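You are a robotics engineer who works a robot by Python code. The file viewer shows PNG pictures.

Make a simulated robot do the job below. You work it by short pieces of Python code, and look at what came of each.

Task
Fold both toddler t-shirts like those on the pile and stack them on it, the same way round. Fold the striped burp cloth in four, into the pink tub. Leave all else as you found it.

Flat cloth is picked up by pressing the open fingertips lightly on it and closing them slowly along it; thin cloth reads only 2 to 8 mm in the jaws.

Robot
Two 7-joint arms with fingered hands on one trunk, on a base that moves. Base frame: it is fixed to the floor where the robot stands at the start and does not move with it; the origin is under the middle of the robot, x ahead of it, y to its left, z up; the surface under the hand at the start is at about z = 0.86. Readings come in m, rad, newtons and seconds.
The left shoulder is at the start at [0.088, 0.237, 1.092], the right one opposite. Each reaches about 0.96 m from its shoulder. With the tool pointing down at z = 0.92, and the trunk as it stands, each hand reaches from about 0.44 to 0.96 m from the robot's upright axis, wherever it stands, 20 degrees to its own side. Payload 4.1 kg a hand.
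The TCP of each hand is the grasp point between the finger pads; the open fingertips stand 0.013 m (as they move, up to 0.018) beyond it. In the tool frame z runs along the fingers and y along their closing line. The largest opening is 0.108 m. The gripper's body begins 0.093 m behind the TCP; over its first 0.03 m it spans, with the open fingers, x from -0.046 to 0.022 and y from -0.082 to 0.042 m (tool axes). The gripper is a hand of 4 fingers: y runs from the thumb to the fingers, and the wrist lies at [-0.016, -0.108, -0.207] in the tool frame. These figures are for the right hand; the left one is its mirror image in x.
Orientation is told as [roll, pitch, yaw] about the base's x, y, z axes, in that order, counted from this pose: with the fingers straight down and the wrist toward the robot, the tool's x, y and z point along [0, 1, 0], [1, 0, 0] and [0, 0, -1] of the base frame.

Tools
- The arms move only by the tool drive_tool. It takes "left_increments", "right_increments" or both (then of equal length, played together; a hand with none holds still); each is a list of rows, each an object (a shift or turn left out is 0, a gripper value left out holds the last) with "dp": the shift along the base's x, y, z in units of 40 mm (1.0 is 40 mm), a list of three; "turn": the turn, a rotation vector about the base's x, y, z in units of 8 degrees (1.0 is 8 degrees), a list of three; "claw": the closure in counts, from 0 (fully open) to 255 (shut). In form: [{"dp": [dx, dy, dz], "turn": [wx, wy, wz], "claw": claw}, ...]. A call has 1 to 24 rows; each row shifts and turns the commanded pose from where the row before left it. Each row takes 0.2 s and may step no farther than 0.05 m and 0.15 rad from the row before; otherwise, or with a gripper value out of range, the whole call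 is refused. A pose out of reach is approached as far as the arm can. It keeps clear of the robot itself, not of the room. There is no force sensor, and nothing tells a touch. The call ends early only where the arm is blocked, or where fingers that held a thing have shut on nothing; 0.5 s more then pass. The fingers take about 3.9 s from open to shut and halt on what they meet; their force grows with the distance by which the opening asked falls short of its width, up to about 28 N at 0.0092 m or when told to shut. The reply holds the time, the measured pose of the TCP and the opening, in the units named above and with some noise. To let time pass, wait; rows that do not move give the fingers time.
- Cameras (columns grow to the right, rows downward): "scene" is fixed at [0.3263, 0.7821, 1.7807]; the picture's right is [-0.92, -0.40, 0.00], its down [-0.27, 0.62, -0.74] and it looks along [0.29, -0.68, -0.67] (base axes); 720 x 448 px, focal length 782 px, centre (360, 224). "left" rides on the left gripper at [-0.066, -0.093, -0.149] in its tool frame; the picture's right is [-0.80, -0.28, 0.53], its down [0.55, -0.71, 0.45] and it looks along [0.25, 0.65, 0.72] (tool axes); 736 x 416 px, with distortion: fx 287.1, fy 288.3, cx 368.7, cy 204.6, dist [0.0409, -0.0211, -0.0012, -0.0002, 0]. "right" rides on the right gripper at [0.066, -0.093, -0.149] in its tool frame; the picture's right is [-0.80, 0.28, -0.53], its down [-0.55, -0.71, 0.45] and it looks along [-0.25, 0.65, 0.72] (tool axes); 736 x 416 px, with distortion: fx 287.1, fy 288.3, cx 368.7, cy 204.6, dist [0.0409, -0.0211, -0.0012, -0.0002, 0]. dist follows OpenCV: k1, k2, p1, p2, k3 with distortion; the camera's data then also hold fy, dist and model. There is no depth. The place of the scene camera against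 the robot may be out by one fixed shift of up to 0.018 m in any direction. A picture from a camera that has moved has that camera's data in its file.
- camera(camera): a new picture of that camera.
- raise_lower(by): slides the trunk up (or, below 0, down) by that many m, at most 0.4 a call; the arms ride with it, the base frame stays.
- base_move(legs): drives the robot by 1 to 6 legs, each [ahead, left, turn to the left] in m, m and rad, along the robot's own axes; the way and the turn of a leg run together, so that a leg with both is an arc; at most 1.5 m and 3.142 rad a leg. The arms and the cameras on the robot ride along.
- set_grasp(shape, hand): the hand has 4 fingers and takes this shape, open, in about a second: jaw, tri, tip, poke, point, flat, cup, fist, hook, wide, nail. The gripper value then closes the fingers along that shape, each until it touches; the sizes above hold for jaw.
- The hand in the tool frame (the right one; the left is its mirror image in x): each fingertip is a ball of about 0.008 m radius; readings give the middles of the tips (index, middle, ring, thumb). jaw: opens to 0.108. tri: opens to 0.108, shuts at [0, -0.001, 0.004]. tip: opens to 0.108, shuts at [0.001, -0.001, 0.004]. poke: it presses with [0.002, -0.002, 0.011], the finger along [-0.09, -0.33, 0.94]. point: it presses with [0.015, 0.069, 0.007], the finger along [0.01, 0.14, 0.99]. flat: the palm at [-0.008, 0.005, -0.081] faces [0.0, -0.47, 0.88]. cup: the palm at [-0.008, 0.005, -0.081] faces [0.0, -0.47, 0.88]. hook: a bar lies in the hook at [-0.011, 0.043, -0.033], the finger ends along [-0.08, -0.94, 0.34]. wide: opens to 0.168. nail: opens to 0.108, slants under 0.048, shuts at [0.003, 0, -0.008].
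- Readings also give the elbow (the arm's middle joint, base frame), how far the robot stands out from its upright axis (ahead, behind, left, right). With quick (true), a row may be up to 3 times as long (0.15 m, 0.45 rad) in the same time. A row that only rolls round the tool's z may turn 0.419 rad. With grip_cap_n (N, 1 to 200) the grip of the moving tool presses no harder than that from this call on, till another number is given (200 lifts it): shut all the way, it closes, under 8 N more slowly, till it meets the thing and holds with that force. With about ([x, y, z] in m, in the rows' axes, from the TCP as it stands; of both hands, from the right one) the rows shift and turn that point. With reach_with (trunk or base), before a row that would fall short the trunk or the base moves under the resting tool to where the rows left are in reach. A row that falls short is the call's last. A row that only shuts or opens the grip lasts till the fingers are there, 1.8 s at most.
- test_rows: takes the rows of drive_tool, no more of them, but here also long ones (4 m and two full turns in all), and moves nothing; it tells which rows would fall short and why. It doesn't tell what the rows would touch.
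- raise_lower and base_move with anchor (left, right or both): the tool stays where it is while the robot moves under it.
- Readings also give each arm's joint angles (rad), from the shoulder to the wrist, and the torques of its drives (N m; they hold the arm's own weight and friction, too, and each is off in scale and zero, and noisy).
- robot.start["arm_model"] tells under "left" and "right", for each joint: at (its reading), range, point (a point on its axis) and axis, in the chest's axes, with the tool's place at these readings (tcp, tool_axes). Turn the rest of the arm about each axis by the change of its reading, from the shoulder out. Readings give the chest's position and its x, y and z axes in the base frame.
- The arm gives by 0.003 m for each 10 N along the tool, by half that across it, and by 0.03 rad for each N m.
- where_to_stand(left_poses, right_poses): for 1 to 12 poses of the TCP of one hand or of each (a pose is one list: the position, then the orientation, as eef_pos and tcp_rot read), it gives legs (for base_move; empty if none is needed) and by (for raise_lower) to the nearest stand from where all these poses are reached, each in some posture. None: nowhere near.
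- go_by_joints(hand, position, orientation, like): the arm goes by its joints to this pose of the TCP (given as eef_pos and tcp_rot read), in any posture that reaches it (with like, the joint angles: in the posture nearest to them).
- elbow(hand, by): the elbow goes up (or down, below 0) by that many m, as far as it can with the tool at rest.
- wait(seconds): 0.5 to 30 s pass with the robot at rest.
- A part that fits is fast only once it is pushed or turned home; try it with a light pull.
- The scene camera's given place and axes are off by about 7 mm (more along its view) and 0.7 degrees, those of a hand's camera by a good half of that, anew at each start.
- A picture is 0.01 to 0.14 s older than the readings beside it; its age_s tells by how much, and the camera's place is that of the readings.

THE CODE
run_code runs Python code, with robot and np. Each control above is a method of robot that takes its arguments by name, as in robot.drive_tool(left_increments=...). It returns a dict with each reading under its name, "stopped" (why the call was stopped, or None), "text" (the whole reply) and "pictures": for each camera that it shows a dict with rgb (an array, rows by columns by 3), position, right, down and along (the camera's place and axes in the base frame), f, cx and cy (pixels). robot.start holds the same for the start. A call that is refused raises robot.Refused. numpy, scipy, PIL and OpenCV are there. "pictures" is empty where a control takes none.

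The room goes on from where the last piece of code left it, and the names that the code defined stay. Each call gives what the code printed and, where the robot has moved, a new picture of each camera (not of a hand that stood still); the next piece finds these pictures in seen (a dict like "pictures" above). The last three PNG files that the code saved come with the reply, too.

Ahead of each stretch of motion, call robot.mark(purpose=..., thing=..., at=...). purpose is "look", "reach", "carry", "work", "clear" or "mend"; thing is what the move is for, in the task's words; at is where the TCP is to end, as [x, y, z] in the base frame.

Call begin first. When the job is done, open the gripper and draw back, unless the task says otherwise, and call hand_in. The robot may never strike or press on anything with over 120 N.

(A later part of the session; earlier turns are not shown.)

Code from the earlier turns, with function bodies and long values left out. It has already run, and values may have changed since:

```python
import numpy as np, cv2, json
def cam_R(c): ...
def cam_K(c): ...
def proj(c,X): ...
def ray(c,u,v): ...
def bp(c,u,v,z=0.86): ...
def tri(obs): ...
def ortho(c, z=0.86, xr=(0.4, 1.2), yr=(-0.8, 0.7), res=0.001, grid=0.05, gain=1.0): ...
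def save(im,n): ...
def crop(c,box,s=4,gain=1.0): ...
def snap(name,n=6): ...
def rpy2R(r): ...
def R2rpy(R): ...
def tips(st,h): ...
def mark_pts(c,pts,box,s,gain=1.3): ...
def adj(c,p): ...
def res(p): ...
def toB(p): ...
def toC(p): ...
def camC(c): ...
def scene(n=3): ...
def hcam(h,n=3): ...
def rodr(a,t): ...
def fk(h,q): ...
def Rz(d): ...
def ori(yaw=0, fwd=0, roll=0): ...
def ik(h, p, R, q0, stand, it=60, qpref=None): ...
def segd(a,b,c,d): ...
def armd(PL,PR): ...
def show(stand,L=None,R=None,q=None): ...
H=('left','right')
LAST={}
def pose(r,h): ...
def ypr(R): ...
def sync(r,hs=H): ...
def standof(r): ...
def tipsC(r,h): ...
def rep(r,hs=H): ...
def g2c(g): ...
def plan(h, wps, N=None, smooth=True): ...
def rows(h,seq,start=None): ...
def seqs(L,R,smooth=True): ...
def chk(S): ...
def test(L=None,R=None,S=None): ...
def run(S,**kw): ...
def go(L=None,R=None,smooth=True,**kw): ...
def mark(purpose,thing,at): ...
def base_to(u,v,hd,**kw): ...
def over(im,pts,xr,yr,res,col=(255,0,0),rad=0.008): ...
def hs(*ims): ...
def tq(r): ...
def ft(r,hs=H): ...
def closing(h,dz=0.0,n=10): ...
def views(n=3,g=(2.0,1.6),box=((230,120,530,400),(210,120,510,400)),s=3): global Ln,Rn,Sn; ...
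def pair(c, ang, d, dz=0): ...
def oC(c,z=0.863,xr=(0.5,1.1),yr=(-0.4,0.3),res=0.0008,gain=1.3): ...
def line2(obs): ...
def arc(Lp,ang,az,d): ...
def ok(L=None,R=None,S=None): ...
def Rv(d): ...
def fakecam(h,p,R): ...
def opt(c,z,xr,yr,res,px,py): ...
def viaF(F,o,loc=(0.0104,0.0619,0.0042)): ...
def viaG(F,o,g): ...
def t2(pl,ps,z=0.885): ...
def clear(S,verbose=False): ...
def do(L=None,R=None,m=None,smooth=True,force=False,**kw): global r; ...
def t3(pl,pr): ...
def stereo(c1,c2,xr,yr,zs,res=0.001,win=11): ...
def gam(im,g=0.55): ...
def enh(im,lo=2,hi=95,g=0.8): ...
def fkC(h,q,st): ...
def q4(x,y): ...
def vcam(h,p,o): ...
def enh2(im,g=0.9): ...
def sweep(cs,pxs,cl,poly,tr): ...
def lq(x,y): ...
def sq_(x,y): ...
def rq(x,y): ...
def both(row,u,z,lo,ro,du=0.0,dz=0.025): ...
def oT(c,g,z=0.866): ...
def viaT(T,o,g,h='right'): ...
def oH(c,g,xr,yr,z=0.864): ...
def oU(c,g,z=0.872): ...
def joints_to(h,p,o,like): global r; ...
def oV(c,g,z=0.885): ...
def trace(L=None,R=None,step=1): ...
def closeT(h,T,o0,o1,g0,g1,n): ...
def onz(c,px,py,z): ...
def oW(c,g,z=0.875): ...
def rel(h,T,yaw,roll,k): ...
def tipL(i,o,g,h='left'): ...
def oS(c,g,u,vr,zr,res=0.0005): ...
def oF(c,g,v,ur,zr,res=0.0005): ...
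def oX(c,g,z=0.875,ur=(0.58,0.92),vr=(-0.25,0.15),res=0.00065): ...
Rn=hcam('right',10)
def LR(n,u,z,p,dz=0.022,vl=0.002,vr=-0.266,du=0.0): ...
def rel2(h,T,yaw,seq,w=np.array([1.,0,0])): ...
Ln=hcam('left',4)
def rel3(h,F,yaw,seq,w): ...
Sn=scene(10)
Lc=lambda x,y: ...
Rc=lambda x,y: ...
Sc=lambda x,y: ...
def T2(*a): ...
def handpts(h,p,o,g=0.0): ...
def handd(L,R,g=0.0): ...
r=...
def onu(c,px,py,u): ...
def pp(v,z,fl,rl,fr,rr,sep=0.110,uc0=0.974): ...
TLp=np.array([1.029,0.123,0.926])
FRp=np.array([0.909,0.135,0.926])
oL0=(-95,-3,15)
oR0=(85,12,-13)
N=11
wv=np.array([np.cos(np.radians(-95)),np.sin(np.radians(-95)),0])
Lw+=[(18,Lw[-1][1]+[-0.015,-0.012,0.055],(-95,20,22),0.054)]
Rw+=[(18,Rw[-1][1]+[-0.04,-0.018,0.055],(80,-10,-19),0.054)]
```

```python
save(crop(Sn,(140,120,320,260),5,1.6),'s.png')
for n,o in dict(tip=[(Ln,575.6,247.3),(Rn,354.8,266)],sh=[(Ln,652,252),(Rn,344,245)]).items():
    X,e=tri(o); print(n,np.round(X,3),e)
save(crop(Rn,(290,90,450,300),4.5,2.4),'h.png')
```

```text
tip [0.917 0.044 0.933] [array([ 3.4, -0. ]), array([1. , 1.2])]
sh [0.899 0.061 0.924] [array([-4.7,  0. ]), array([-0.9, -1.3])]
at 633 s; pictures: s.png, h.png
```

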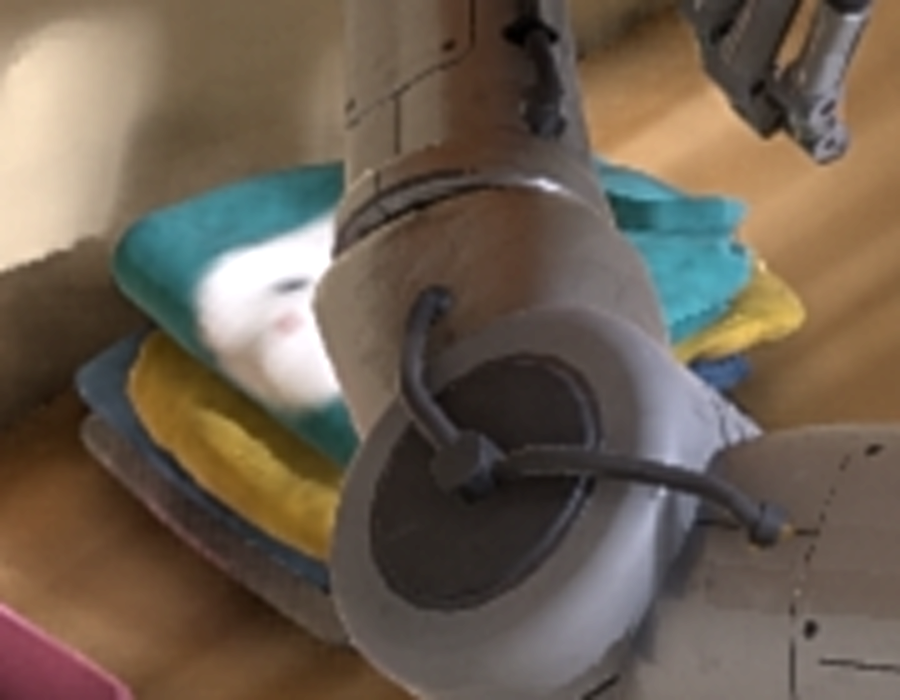

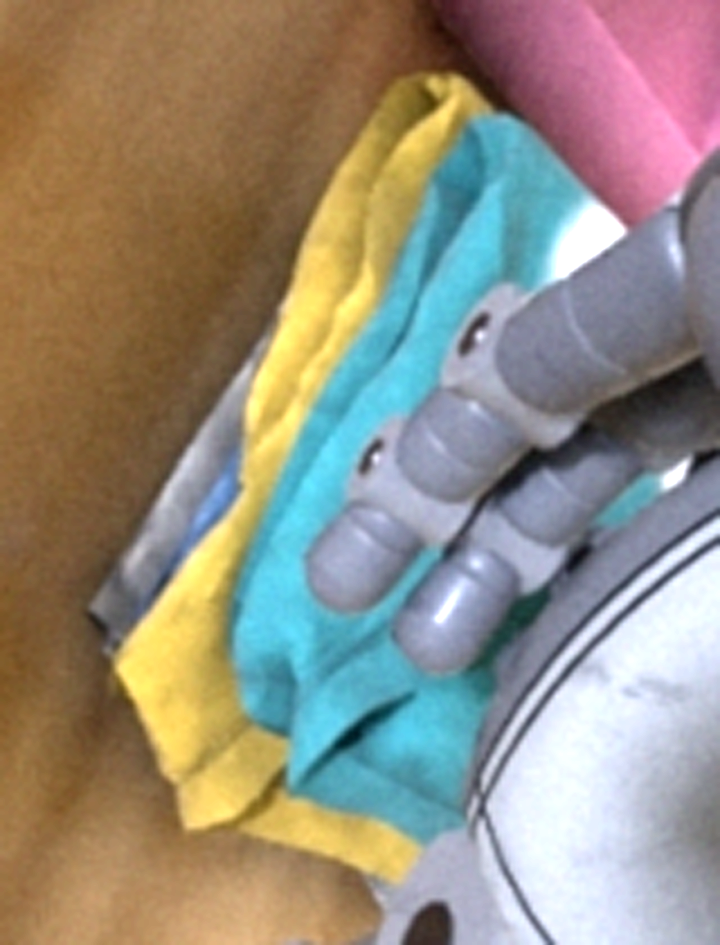

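```python
S_=scene(8)
save(crop(S_,(70,325,300,448),7,1.9),'s.png')
ims=[oX(S_,1.7,0.865,(0.50,0.86),(0.32,0.68),0.0006)]
for nm in ['l','L1']:
    try:
        c=globals()[nm]; print(nm,np.round(c['position'],3)); ims.append(oX(c,1.7,0.865,(0.50,0.86),(0.32,0.68),0.0006))
    except Exception as e: print(nm,e)
save(hs(*ims),'o.png')
```

```text
l [0.407 0.386 1.206]
L1 [0.549 0.268 1.202]
at 633 s; pictures: s.png, o.png
```

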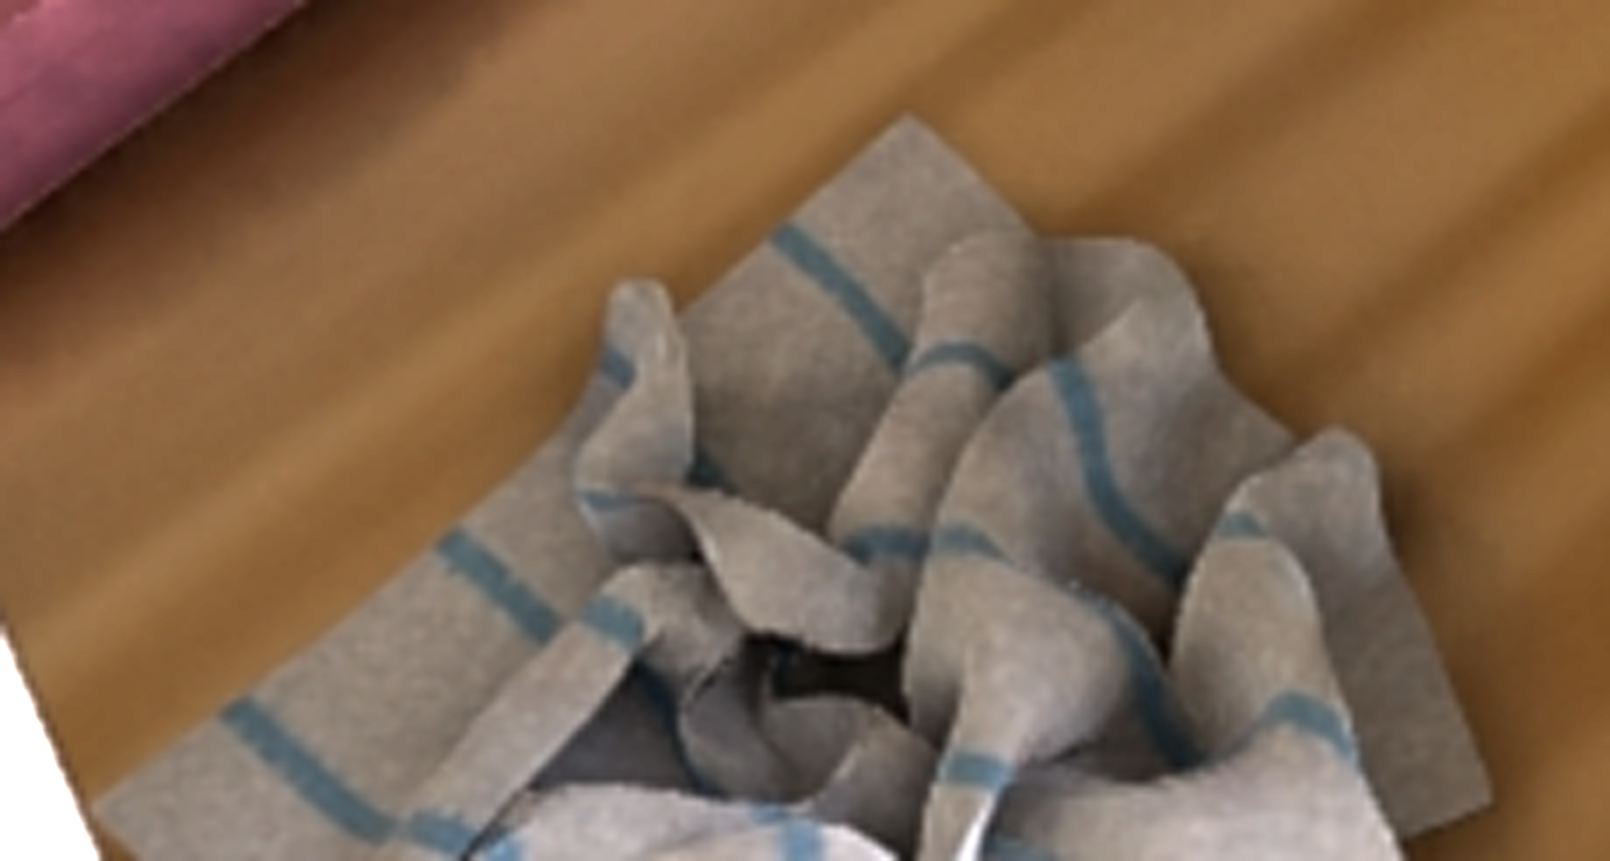

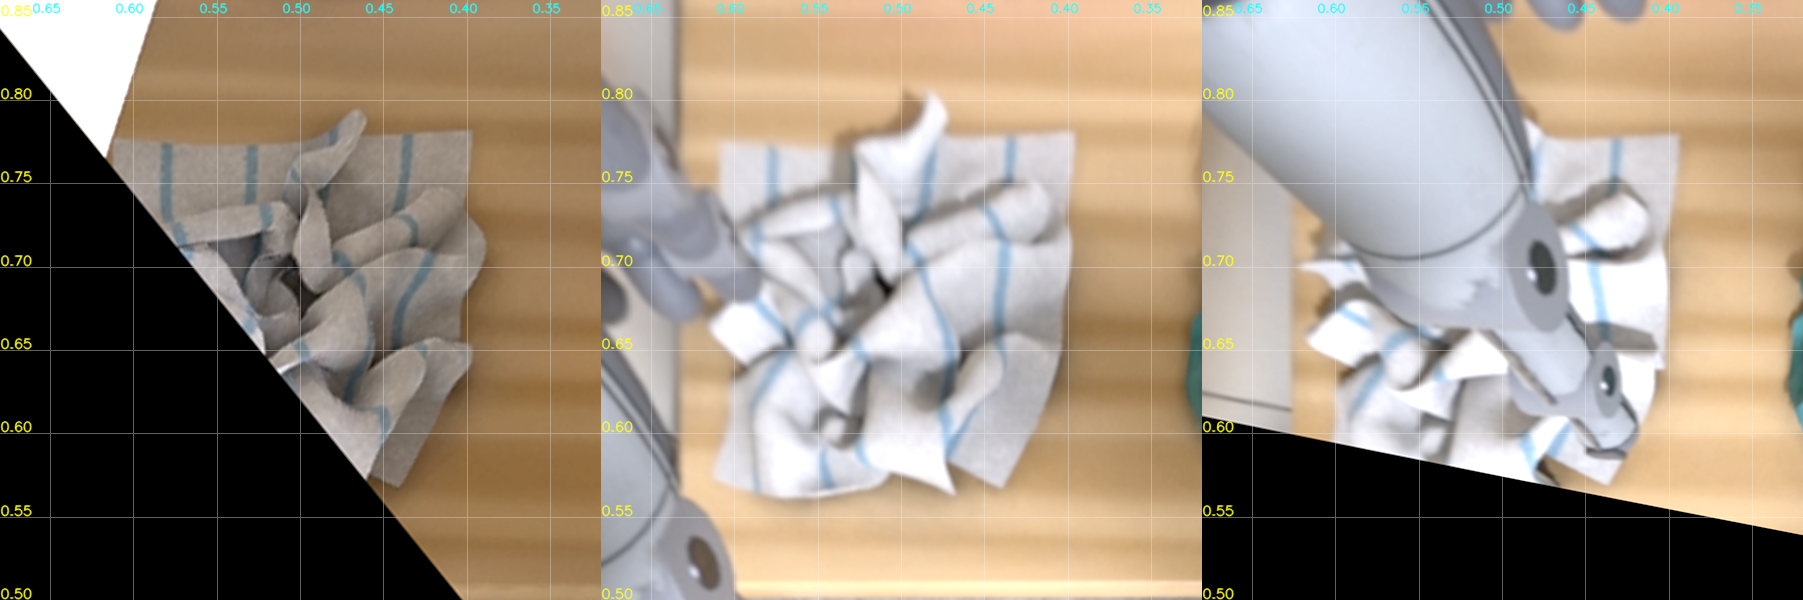

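```python
Q={h:np.array(LAST['r'][h+'_joint angles']) for h in H}
Q['left']=np.array([0.7,1.08,-0.77,2.08,1.02,-1.03,0.73])
for st in [(0.03,0.20,8,1.257),(0.02,0.20,10,1.20)]:
  print(st); Qq=dict(Q)
  for Lp,Rp in [(((0.59,0.44,0.873),(15,0,10)),((0.768,0.42,0.873),(95,0,-12))),
              (((0.59,0.44,0.873),(15,0,10)),((0.81,0.34,0.89),(75,0,-12))),
              (((0.60,0.33,1.17),(-25,30,0)),((0.60,0.05,1.17),(15,30,0))),
              (((0.80,0.33,0.95),(-25,10,0)),((0.80,0.05,0.95),(15,10,0))),
              (((0.60,0.33,0.88),(-25,0,0)),((0.60,0.05,0.88),(15,0,0))),
              (((0.705,0.19,0.873),(-90,0,0)),((0.60,0.19,0.873),(90,0,0)))]:
    Qq=show(st,Lp,Rp,Qq); print('     ',handd(Lp,Rp,0.04)[:2])
Lw=[(7,(0.965,0.13,1.04),(-80,8,20),None),(15,(0.85,0.19,1.05),(-42,0,12),None),(23,(0.775,0.17,1.04),(-5,0,8),0.045)]
Rw=[(7,(0.83,-0.05,1.02),(76,-3,-16),None),(15,(0.85,-0.08,1.02),None,None),(23,(0.89,-0.04,1.02),(72,5,-14),0.045)]
trace(Lw,Rw,3); S=seqs(Lw,Rw); print(clear(S)); print([handd((a[0],a[1]),(b[0],b[1]),0.05)[0] for a,b in zip(S['left'],S['right'])])
```

```text
(0.03, 0.2, 8, 1.257)
  left ((0.59, 0.44, 0.873), (15, 0, 10)) err 0.000 0.0 [ 0.74  0.7  -1.15  2.02  0.29 -1.66  1.37] elbow [0.3  0.67 1.05] wrist [0.49 0.39 1.08]
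  right ((0.768, 0.42, 0.873), (95, 0, -12)) err 0.000 0.0 [ 1.22  0.09 -0.97  0.76  1.39 -0.92 -0.9 ] elbow [0.49 0.09 1.13] wrist [0.75 0.31 1.08]
   dist [0.23 0.27 0.23 0.18]
      (np.float64(0.085), (4, 19))
  left ((0.59, 0.44, 0.873), (15, 0, 10)) err 0.000 0.0 [ 0.74  0.7  -1.16  2.02  0.29 -1.66  1.38] elbow [0.3  0.67 1.05] wrist [0.49 0.39 1.08]
  right ((0.81, 0.34, 0.89), (75, 0, -12)) err 0.000 0.0 [ 1.13  0.28 -1.    1.03  1.12 -0.88 -0.39] elbow [0.5  0.02 1.12] wrist [0.76 0.24 1.1 ]
   dist [0.29 0.3  0.29 0.24]
      (np.float64(0.123), (28, 28))
  left ((0.6, 0.33, 1.17), (-25, 30, 0)) err 0.000 0.0 [ 0.97  0.93 -0.9   2.41  0.43 -1.17  1.1 ] elbow [0.32 0.73 1.17] wrist [0.43 0.43 1.3 ]
  right ((0.6, 0.05, 1.17), (15, 30, 0)) err 0.051 8.0 [ 0.52  0.61 -0.25  2.48  0.28 -1.78  0.7 ] elbow [ 0.37 -0.19  1.  ] wrist [ 0.46 -0.02  1.28]
   dist [0.45 0.44 0.39 0.3 ]
      (np.float64(0.216), (28, 28))
  left ((0.8, 0.33, 0.95), (-25, 10, 0)) err 0.000 0.0 [ 1.08  0.56 -1.13  1.44  0.75 -0.81  0.65] elbow [0.4  0.61 1.13] wrist [0.68 0.4  1.13]
  right ((0.8, 0.05, 0.95), (15, 10, 0)) err 0.000 0.0 [ 0.6   0.58 -0.45  1.71  0.41 -1.23  0.54] elbow [ 0.4  -0.17  1.01] wrist [ 0.67 -0.    1.14]
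   dist [0.41 0.4  0.39 0.28]
      (np.float64(0.186), (28, 28))
  left ((0.6, 0.33, 0.88), (-25, 0, 0)) err 0.000 0.0 [ 0.81  0.71 -1.17  2.01  0.52 -1.14  0.9 ] elbow [0.32 0.67 1.07] wrist [0.51 0.39 1.09]
  right ((0.6, 0.05, 0.88), (15, 0, 0)) err 0.000 0.0 [ 0.29  0.73 -0.63  2.21  0.32 -1.43  0.83] elbow [ 0.29 -0.24  0.98] wrist [0.5  0.01 1.09]
   dist [0.38 0.38 0.37 0.28]
      (np.float64(0.167), (28, 28))
  left ((0.705, 0.19, 0.873), (-90, 0, 0)) err 0.000 0.0 [ 1.24  0.27 -1.21  1.08  1.74 -1.   -0.86] elbow [0.45 0.49 1.15] wrist [0.72 0.3  1.08]
  right ((0.6, 0.19, 0.873), (90, 0, 0)) err 0.000 0.0 [ 0.99  0.9  -1.28  1.93  1.39 -0.77 -0.28] elbow [ 0.46 -0.21  1.16] wrist [0.62 0.08 1.08]
   dist [0.24 0.22 0.22 0.11]
      (np.float64(0.027), (19, 22))
(0.02, 0.2, 10, 1.2)
  left ((0.59, 0.44, 0.873), (15, 0, 10)) err 0.000 0.0 [ 0.93  0.74 -1.21  2.06  0.45 -1.69  1.44] elbow [0.32 0.69 1.05] wrist [0.49 0.39 1.08]
  right ((0.768, 0.42, 0.873), (95, 0, -12)) err 0.000 0.0 [ 1.24  0.2  -0.95  0.92  1.37 -0.99 -0.78] elbow [0.5  0.08 1.1 ] wrist [0.75 0.31 1.08]
   dist [0.24 0.27 0.24 0.18]
      (np.float64(0.085), (4, 19))
  left ((0.59, 0.44, 0.873), (15, 0, 10)) err 0.000 0.0 [ 0.97  0.76 -1.27  2.07  0.48 -1.67  1.48] elbow [0.32 0.69 1.07] wrist [0.49 0.39 1.08]
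  right ((0.81, 0.34, 0.89), (75, 0, -12)) err 0.000 0.0 [ 1.17  0.37 -0.97  1.12  1.15 -0.96 -0.34] elbow [0.51 0.   1.09] wrist [0.76 0.24 1.1 ]
   dist [0.29 0.3  0.29 0.24]
      (np.float64(0.123), (28, 28))
  left ((0.6, 0.33, 1.17), (-25, 30, 0)) err 0.000 0.0 [ 1.18  0.95 -0.93  2.36  0.59 -1.14  1.14] elbow [0.32 0.73 1.18] wrist [0.43 0.43 1.3 ]
  right ((0.6, 0.05, 1.17), (15, 30, 0)) err 0.052 8.1 [ 0.65  0.9  -0.23  2.48  0.53 -1.76  0.94] elbow [ 0.4  -0.25  1.04] wrist [ 0.46 -0.02  1.29]
   dist [0.45 0.45 0.4  0.31]
      (np.float64(0.216), (28, 28))
  left ((0.8, 0.33, 0.95), (-25, 10, 0)) err 0.000 0.0 [ 1.22  0.55 -1.18  1.42  0.88 -0.83  0.64] elbow [0.4  0.61 1.12] wrist [0.68 0.4  1.13]
  right ((0.8, 0.05, 0.95), (15, 10, 0)) err 0.000 0.0 [ 0.69  0.77 -0.53  1.78  0.55 -1.25  0.68] elbow [ 0.42 -0.2   1.01] wrist [ 0.67 -0.    1.14]
   dist [0.41 0.4  0.39 0.28]
      (np.float64(0.186), (28, 28))
  left ((0.6, 0.33, 0.88), (-25, 0, 0)) err 0.000 0.0 [ 0.97  0.72 -1.2   2.04  0.65 -1.17  0.93] elbow [0.33 0.68 1.06] wrist [0.51 0.39 1.09]
  right ((0.6, 0.05, 0.88), (15, 0, 0)) err 0.000 0.0 [ 0.41  0.93 -0.67  2.31  0.48 -1.46  1.  ] elbow [ 0.33 -0.28  0.99] wrist [0.5  0.01 1.09]
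   dist [0.38 0.38 0.37 0.28]
      (np.float64(0.167), (28, 28))
  left ((0.705, 0.19, 0.873), (-90, 0, 0)) err 0.000 0.0 [ 1.29  0.22 -1.07  1.05  1.68 -1.13 -0.84] elbow [0.43 0.48 1.11] wrist [0.72 0.3  1.08]
  right ((0.6, 0.19, 0.873), (90, 0, 0)) err 0.000 0.0 [ 1.04  0.99 -1.21  2.    1.47 -0.83 -0.26] elbow [ 0.46 -0.22  1.13] wrist [0.62 0.08 1.08]
   dist [0.24 0.22 0.22 0.1 ]
      (np.float64(0.027), (19, 22))
0  l [ 1.1   0.51 -0.71  1.17  1.64 -0.93 -1.1 ] el [0.64 0.37 1.14] e 0.000 r [ 1.11  0.57 -0.96  1.78  1.08 -1.26 -0.28] el [ 0.59 -0.32  1.15] e 0.000 0.15
3  l [ 1.07  0.65 -0.77  1.38  1.5  -0.92 -0.83] el [0.63 0.42 1.15] e 0.000 r [ 1.06  0.69 -0.92  1.89  1.13 -1.23 -0.25] el [ 0.57 -0.37  1.15] e 0.000 0.19
6  l [ 1.05  0.76 -0.81  1.56  1.35 -0.95 -0.58] el [0.62 0.46 1.16] e 0.000 r [ 1.02  0.77 -0.89  1.93  1.17 -1.18 -0.24] el [ 0.56 -0.39  1.15] e 0.000 0.23
9  l [ 1.    0.85 -0.83  1.77  1.12 -1.02 -0.14] el [0.6  0.49 1.16] e 0.000 r [ 1.02  0.8  -0.9   1.93  1.2  -1.15 -0.27] el [ 0.55 -0.4   1.16] e 0.000 0.25
12  l [ 0.95  0.92 -0.83  1.98  0.95 -1.18  0.26] el [0.58 0.52 1.16] e 0.000 r [ 1.03  0.82 -0.9   1.89  1.23 -1.13 -0.31] el [ 0.55 -0.41  1.16] e 0.000 0.27
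15  l [ 0.94  0.93 -0.85  2.11  0.83 -1.37  0.6 ] el [0.57 0.52 1.16] e 0.000 r [ 1.04  0.82 -0.91  1.86  1.25 -1.11 -0.33] el [ 0.55 -0.41  1.17] e 0.000 0.27
18  l [ 0.93  0.91 -0.89  2.22  0.72 -1.55  0.91] el [0.58 0.52 1.15] e 0.000 r [ 1.04  0.79 -0.9   1.81  1.26 -1.06 -0.32] el [ 0.56 -0.4   1.16] e 0.000 0.27
21  l [ 0.96  0.85 -0.96  2.27  0.66 -1.75  1.21] el [0.59 0.5  1.15] e 0.000 r [ 1.05  0.74 -0.91  1.75  1.25 -1.02 -0.3 ] el [ 0.56 -0.38  1.16] e 0.000 0.25
22  l [ 0.98  0.83 -0.99  2.28  0.66 -1.81  1.32] el [0.6  0.49 1.15] e 0.000 r [ 1.06  0.72 -0.91  1.73  1.24 -1.   -0.29] el [ 0.57 -0.38  1.16] e 0.000 0.24
every row is in reach
[]
[np.float64(0.054), np.float64(0.066), np.float64(0.074), np.float64(0.082), np.float64(0.091), np.float64(0.1), np.float64(0.108), np.float64(0.116), np.float64(0.124), np.float64(0.132), np.float64(0.14), np.float64(0.148), np.float64(0.154), np.float64(0.159), np.float64(0.16), np.float64(0.16), np.float64(0.16), np.float64(0.159), np.float64(0.158), np.float64(0.155), np.float64(0.151), np.float64(0.146), np.float64(0.14)]
at 633 s; pictures: scene
```

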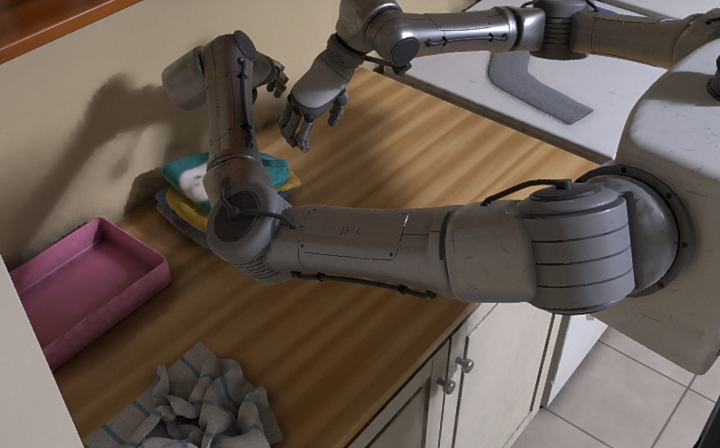

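```python
Lw=[(7,(0.965,0.07,1.04),(-78,10,18),None),(16,(0.875,0.125,1.05),(-42,0,10),0.045)]
Rw=[(7,(0.86,-0.05,1.02),(77,-4,-16),None),(16,(0.895,-0.085,1.02),(72,3,-14),0.045)]
trace(Lw,Rw,3); S=seqs(Lw,Rw); print(clear(S)); dd=[float(handd((a[0],a[1]),(b[0],b[1]),0.05)[0]) for a,b in zip(S['left'],S['right'])]; print(dd)
if min(dd)>0.03 and do(Lw,Rw,('clear','teal t-shirt on the pile')):
    views(4)
    save(hs(crop(Ln,(0,0,736,416),1.3,1.6),crop(Rn,(0,0,736,416),1.3,2.0)),'h.png')
```

```text
0  l [ 1.11  0.5  -0.72  1.17  1.62 -0.92 -1.08] el [0.64 0.36 1.14] e 0.000 r [ 1.12  0.57 -0.96  1.75  1.09 -1.25 -0.3 ] el [ 0.6  -0.32  1.15] e 0.000 0.14
3  l [ 1.1   0.59 -0.8   1.36  1.45 -0.89 -0.75] el [0.64 0.4  1.15] e 0.000 r [ 1.09  0.66 -0.93  1.79  1.16 -1.22 -0.32] el [ 0.58 -0.35  1.15] e 0.000 0.14
6  l [ 1.09  0.66 -0.85  1.52  1.28 -0.92 -0.45] el [0.63 0.42 1.16] e 0.000 r [ 1.06  0.73 -0.9   1.81  1.22 -1.18 -0.33] el [ 0.57 -0.38  1.16] e 0.000 0.16
9  l [ 1.07  0.71 -0.87  1.67  1.08 -1.01 -0.08] el [0.62 0.44 1.16] e 0.000 r [ 1.04  0.76 -0.88  1.81  1.24 -1.13 -0.34] el [ 0.56 -0.39  1.16] e 0.000 0.18
12  l [ 1.05  0.75 -0.89  1.8   0.94 -1.15  0.24] el [0.62 0.45 1.16] e 0.000 r [ 1.03  0.78 -0.87  1.77  1.28 -1.09 -0.37] el [ 0.56 -0.4   1.16] e 0.000 0.19
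15  l [ 1.04  0.78 -0.9   1.93  0.87 -1.33  0.52] el [0.61 0.46 1.16] e 0.000 r [ 1.04  0.77 -0.86  1.7   1.31 -1.05 -0.39] el [ 0.56 -0.39  1.16] e 0.000 0.21
every row is in reach
[]
[0.044, 0.045, 0.048, 0.049, 0.049, 0.049, 0.05, 0.054, 0.059, 0.064, 0.071, 0.078, 0.086, 0.093, 0.098, 0.103]
t 636.7 stopped: None stand [ 0.188  0.06  -3.638  1.256]
  left [0.8751 0.1247 1.0508] [-42.1   0.1  10.1] d [ 0.1 -0.3  0.8] gap 0.0449 tipz [1.0371 1.0399 1.0469 1.0402] q [ 1.02  0.77 -0.86  1.96  0.84 -1.37  0.52] elb [0.61 0.46 1.15]
  right [ 0.894  -0.086   1.0198] [ 71.8   3.4 -14.1] d [-1.  -1.  -0.2] gap 0.045 tipz [1.007  1.0118 1.0192 1.0076] q [ 0.98  0.74 -0.76  1.74  1.25 -1.12 -0.39] elb [ 0.55 -0.39  1.14]
at 637 s; pictures: scene, right, left, h.png
```

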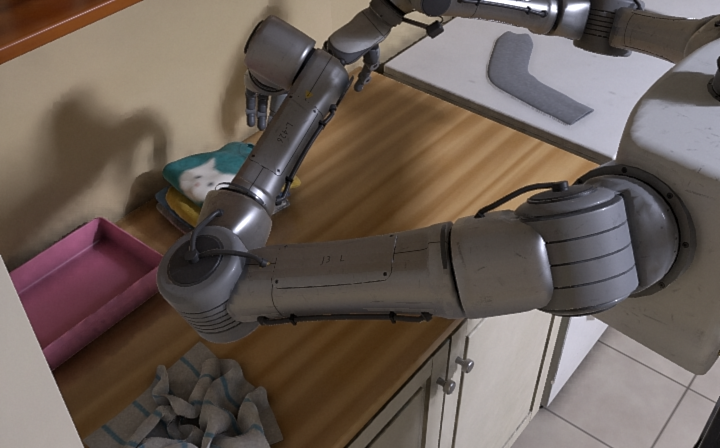

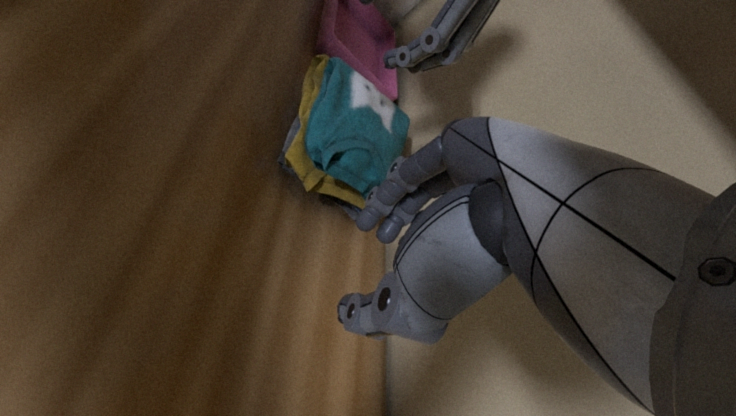

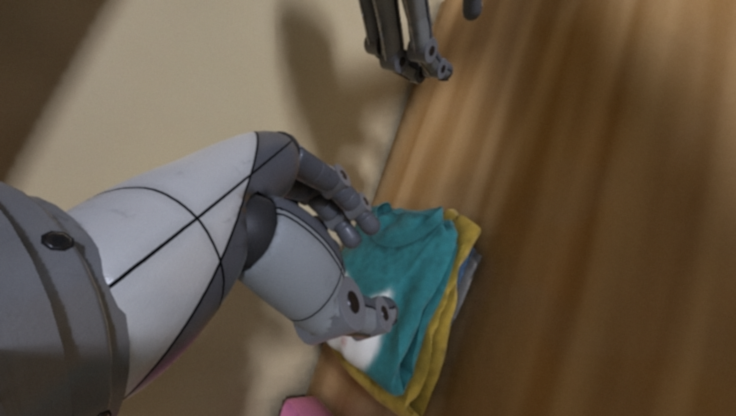

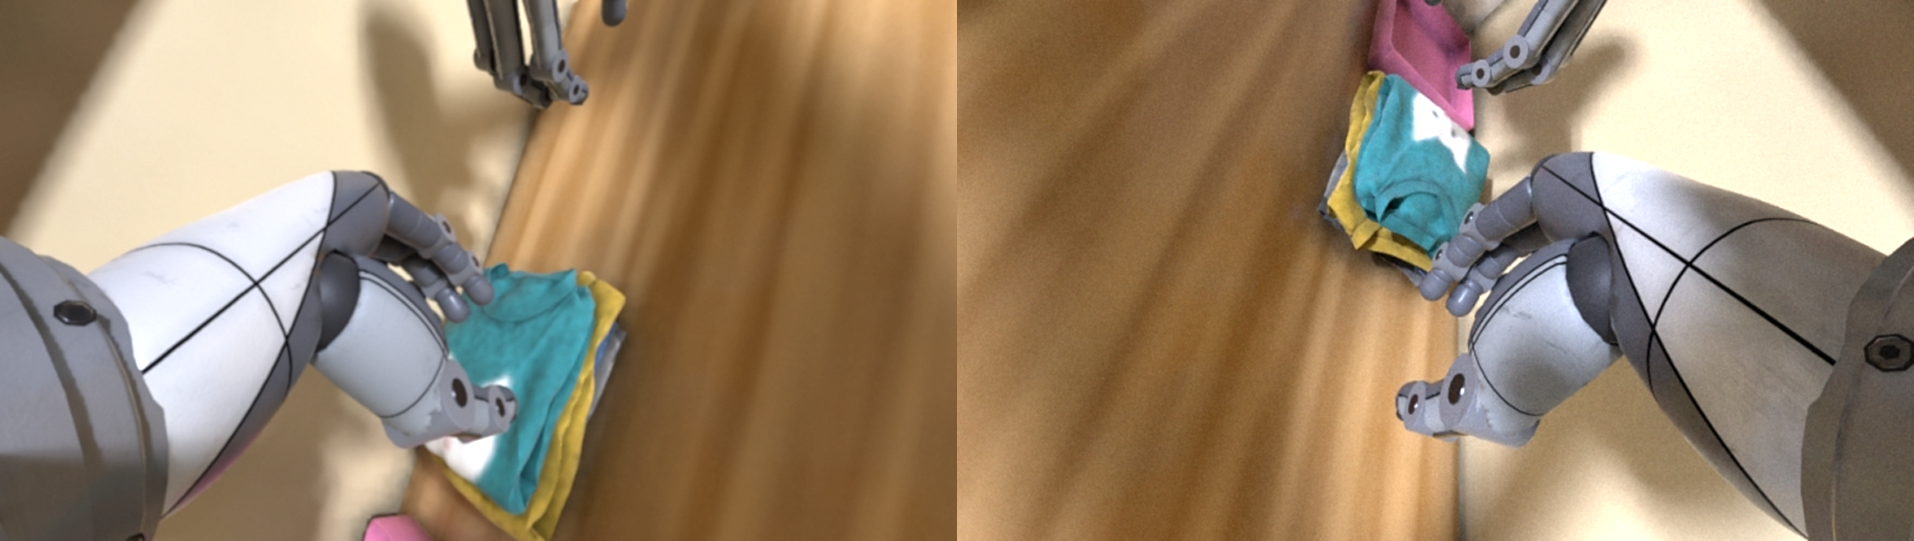

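```python
views(6)
save(hs(crop(Ln,(310,186,500,416),4,1.9),crop(Rn,(250,20,440,250),4,2.3)),'h.png')
save(hs(oX(Sn,1.6,0.945,(0.84,1.12),(-0.0,0.30),0.0005),oX(Ln,1.6,0.945,(0.84,1.12),(-0.0,0.30),0.0005),oX(Rn,2.0,0.945,(0.84,1.12),(-0.0,0.30),0.0005)),'o.png')
```

```text
at 637 s; pictures: h.png, o.png
```

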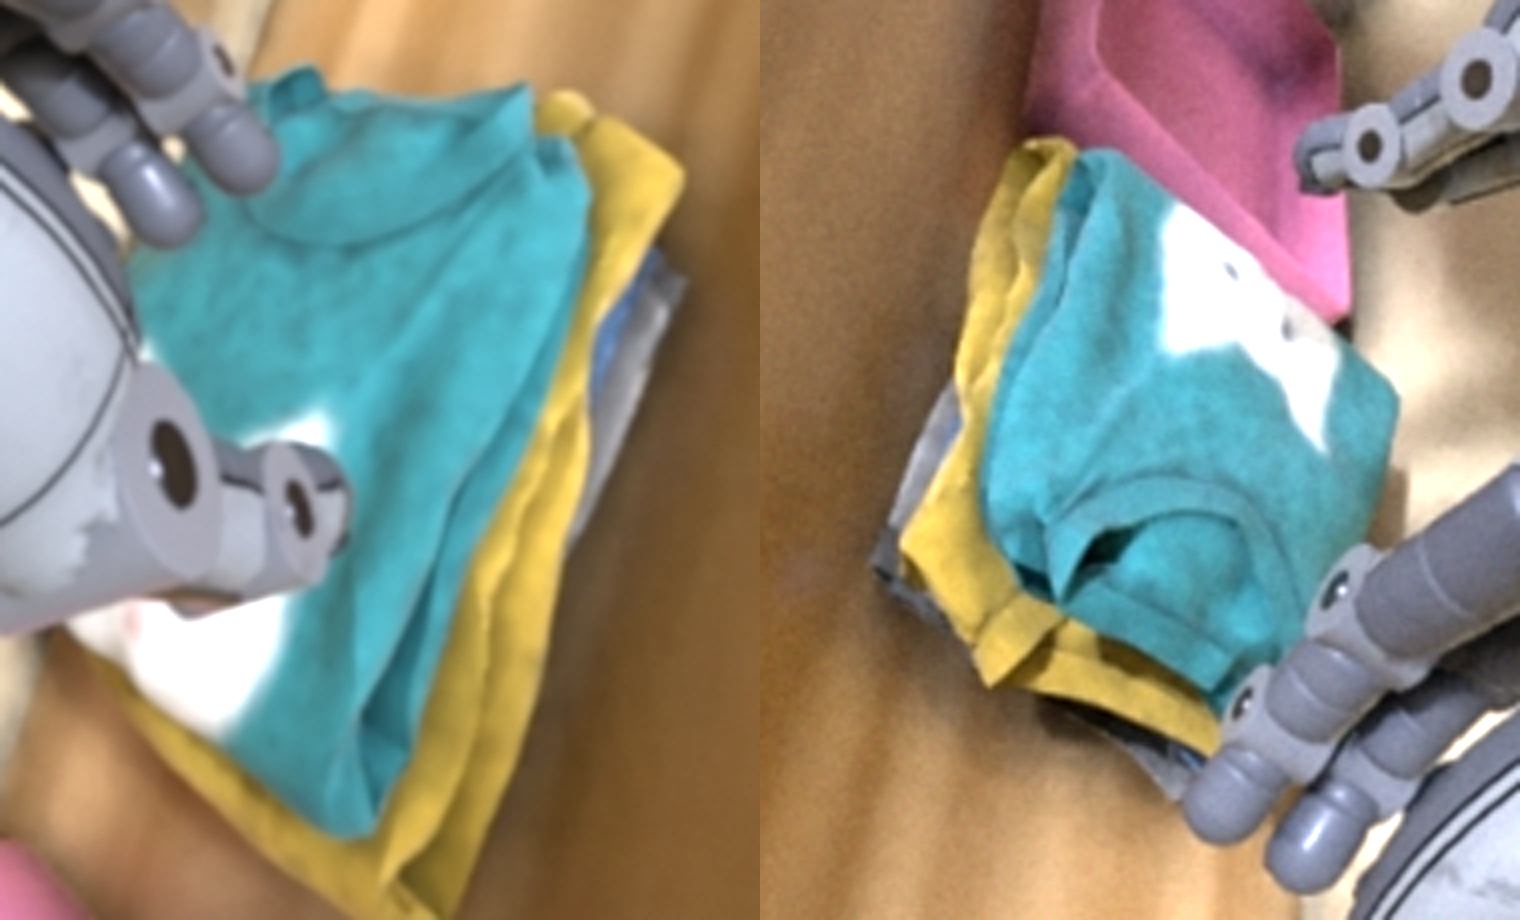

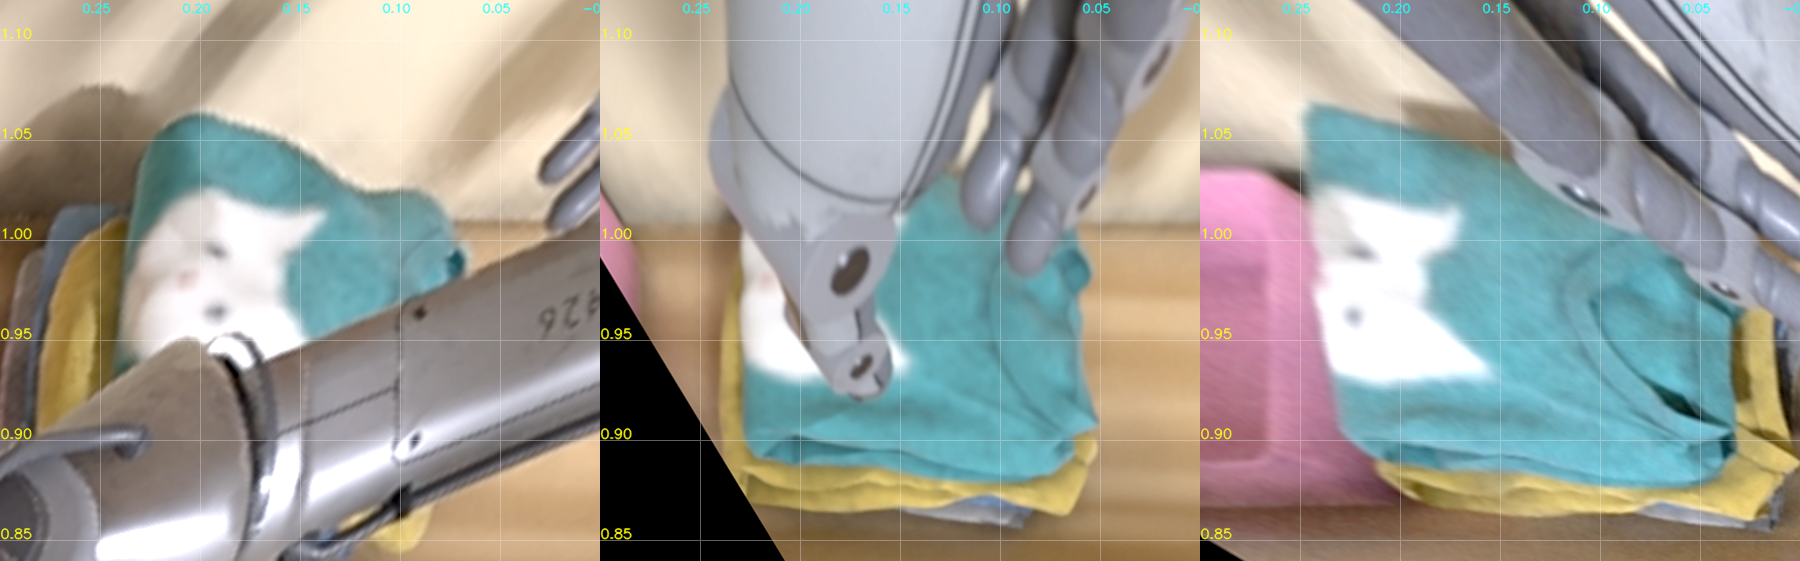

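```python
def base_path(pts,**kw):
    global r
    su,sv,sh,_=standof(LAST['r']); legs=[]
    for u,v,hd in pts:
        d=Rz(sh).T@np.array([u-su,v-sv,0]); t=np.radians(hd-sh)
        if abs(t)>1e-4:
            M=np.array([[np.sin(t),-(1-np.cos(t))],[1-np.cos(t),np.sin(t)]])/t; d[:2]=np.linalg.solve(M,d[:2])
        legs.append([float(d[0]),float(d[1]),float(t)]); su,sv,sh=u,v,hd
    r=robot.base_move(legs=legs,**kw); sync(r); rep(r); return r
Q={h:np.array(LAST['r'][h+'_joint angles']) for h in H}
st=(0.03,0.12,15,1.257)
for Lp,Rp in [(((0.66,0.40,1.05),(-23,0,10)),((0.746,0.207,1.02),(90,3,-14))),(((0.59,0.44,0.873),(10,0,10)),((0.768,0.42,0.873),(95,0,-16))),
              (((0.59,0.44,0.873),(10,0,10)),((0.81,0.34,0.89),(75,0,-12))),(((0.70,0.33,1.15),(-25,15,0)),((0.70,0.05,1.15),(15,15,0)))]:
    Q=show(st,Lp,Rp,Q)
mark('reach','striped burp cloth',np.array([0.66,0.40,1.05]))
r=base_path([(0.085,0.065,1),(0.03,0.12,15)])
views(4)
save(hs(crop(Ln,(0,0,736,416),1.3,1.6),crop(Rn,(0,0,736,416),1.3,2.0)),'h.png')
```

```text
left ((0.66, 0.4, 1.05), (-23, 0, 10)) err 0.000 0.0 [ 1.07  0.8  -0.96  1.93  0.88 -1.29  0.56] elbow [0.3  0.64 1.17] wrist [0.55 0.42 1.26]
  right ((0.746, 0.207, 1.02), (90, 3, -14)) err 0.000 0.0 [ 1.02  0.77 -0.84  1.71  1.29 -1.06 -0.38] elbow [ 0.52 -0.19  1.15] wrist [0.71 0.09 1.22]
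   dist [0.37 0.36 0.35 0.21]
  left ((0.59, 0.44, 0.873), (10, 0, 10)) err 0.000 0.0 [ 0.71  0.71 -1.06  1.94  0.31 -1.46  1.11] elbow [0.23 0.63 1.05] wrist [0.49 0.4  1.08]
  right ((0.768, 0.42, 0.873), (95, 0, -16)) err 0.000 0.0 [ 1.22  0.12 -1.06  0.76  1.33 -0.79 -0.76] elbow [0.5  0.06 1.14] wrist [0.74 0.31 1.08]
   dist [0.24 0.27 0.24 0.18]
  left ((0.59, 0.44, 0.873), (10, 0, 10)) err 0.000 0.0 [ 0.71  0.71 -1.06  1.94  0.31 -1.46  1.11] elbow [0.23 0.63 1.05] wrist [0.49 0.4  1.08]
  right ((0.81, 0.34, 0.89), (75, 0, -12)) err 0.000 0.0 [ 1.15  0.29 -1.03  0.98  1.08 -0.84 -0.27] elbow [ 0.52 -0.01  1.13] wrist [0.76 0.24 1.1 ]
   dist [0.31 0.31 0.3  0.24]
  left ((0.7, 0.33, 1.15), (-25, 15, 0)) err 0.000 0.0 [ 1.18  0.78 -0.9   1.9   0.95 -1.08  0.65] elbow [0.33 0.63 1.21] wrist [0.56 0.41 1.32]
  right ((0.7, 0.05, 1.15), (15, 15, 0)) err 0.000 0.0 [ 0.8   0.94 -0.53  2.29  0.6  -1.65  1.06] elbow [ 0.48 -0.28  1.14] wrist [ 0.55 -0.01  1.32]
   dist [0.42 0.4  0.39 0.28]
t 639.3 stopped: None stand [ 0.025  0.126 14.754  1.256]
  left [0.6602 0.4032 1.0501] [-23.4   0.1  10.1] d [0. 0. 0.] gap 0.0448 tipz [1.0364 1.0392 1.0462 1.0395] q [ 1.02  0.77 -0.86  1.96  0.84 -1.37  0.51] elb [0.3  0.64 1.15]
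  right [0.7453 0.2094 1.0196] [ 90.5   3.3 -14.1] d [0. 0. 0.] gap 0.045 tipz [1.008  1.0116 1.019  1.0075] q [ 0.98  0.74 -0.76  1.74  1.25 -1.12 -0.39] elb [ 0.52 -0.19  1.14]
at 639 s; pictures: scene, right, left, h.png
```

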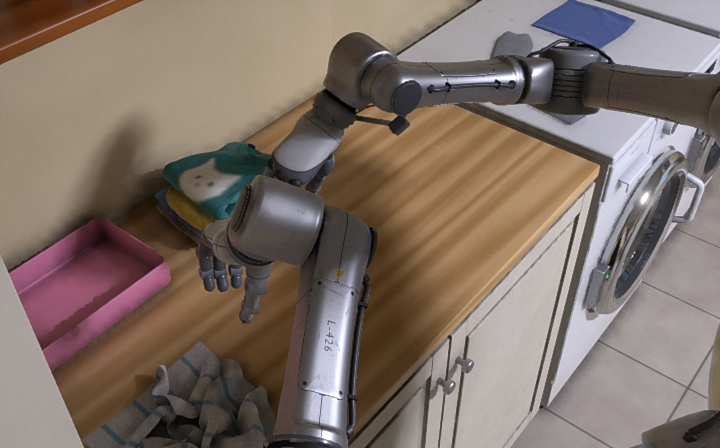

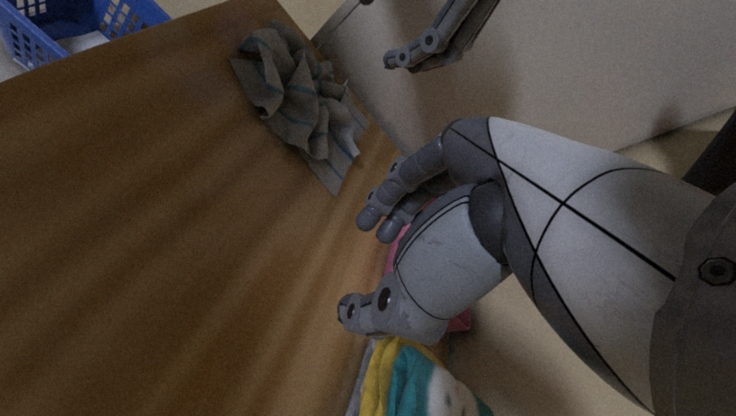

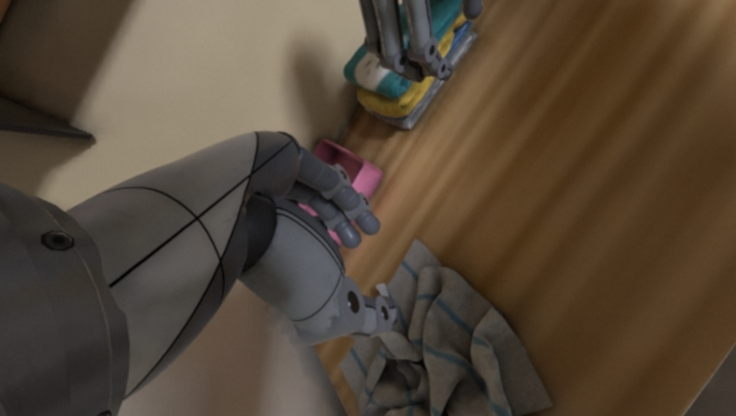

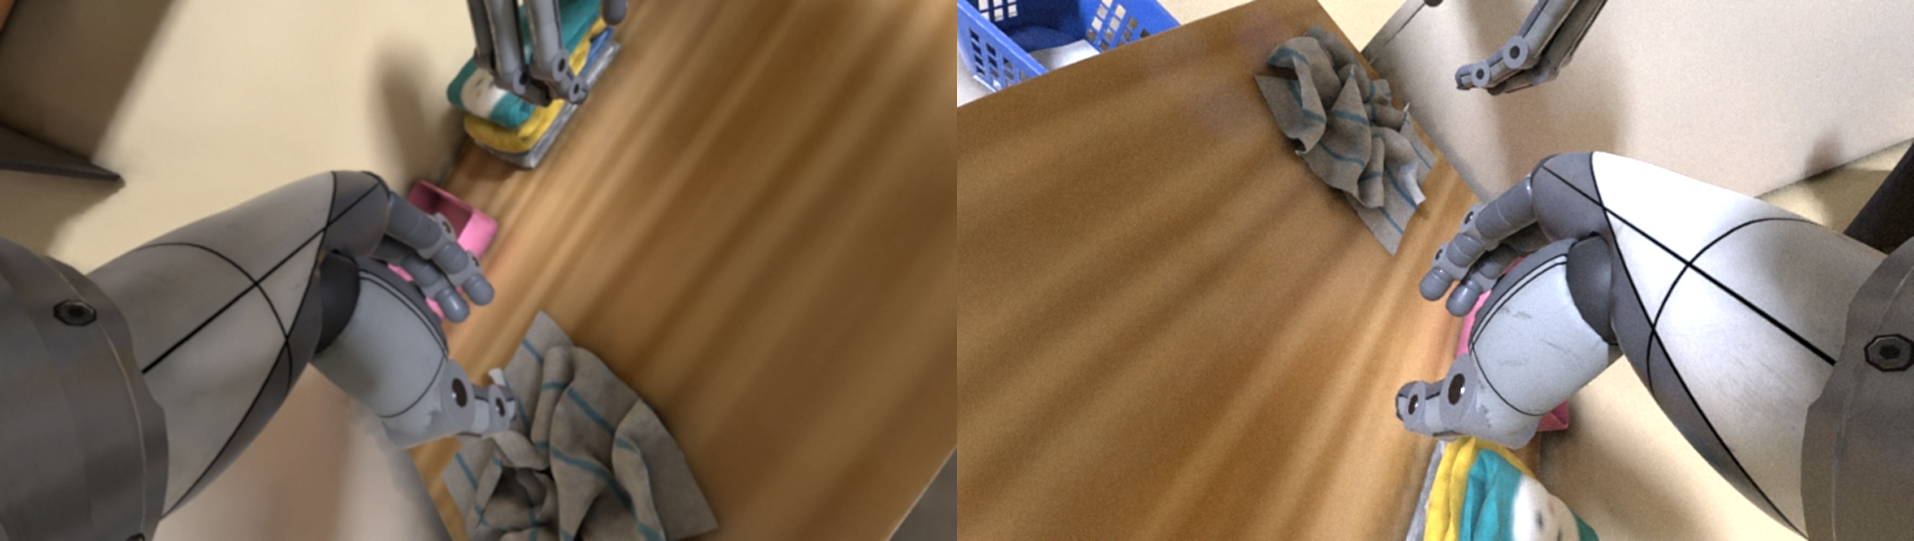

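```python
views(6)
save(hs(crop(Ln,(330,226,570,416),4.2,2.3),crop(Rn,(210,10,400,200),4.2,3.0)),'h.png')
B_=((0.52,0.84),(0.35,0.63))
save(hs(oX(Sn,1.7,0.862,*B_,0.00045),oX(Ln,1.9,0.862,*B_,0.00045),oX(Rn,2.6,0.862,*B_,0.00045)),'o.png')
print(np.round(onz(Ln,417,239,0.861),3),np.round(onz(Rn,336,196,0.861),3),np.round(onz(Ln,552,406,0.861),3),np.round(onz(Rn,229,59,0.861),3))
```

```text
[0.781 0.395 0.861] [0.783 0.396 0.861] [0.572 0.44  0.861] [0.568 0.441 0.861]
at 639 s; pictures: h.png, o.png
```

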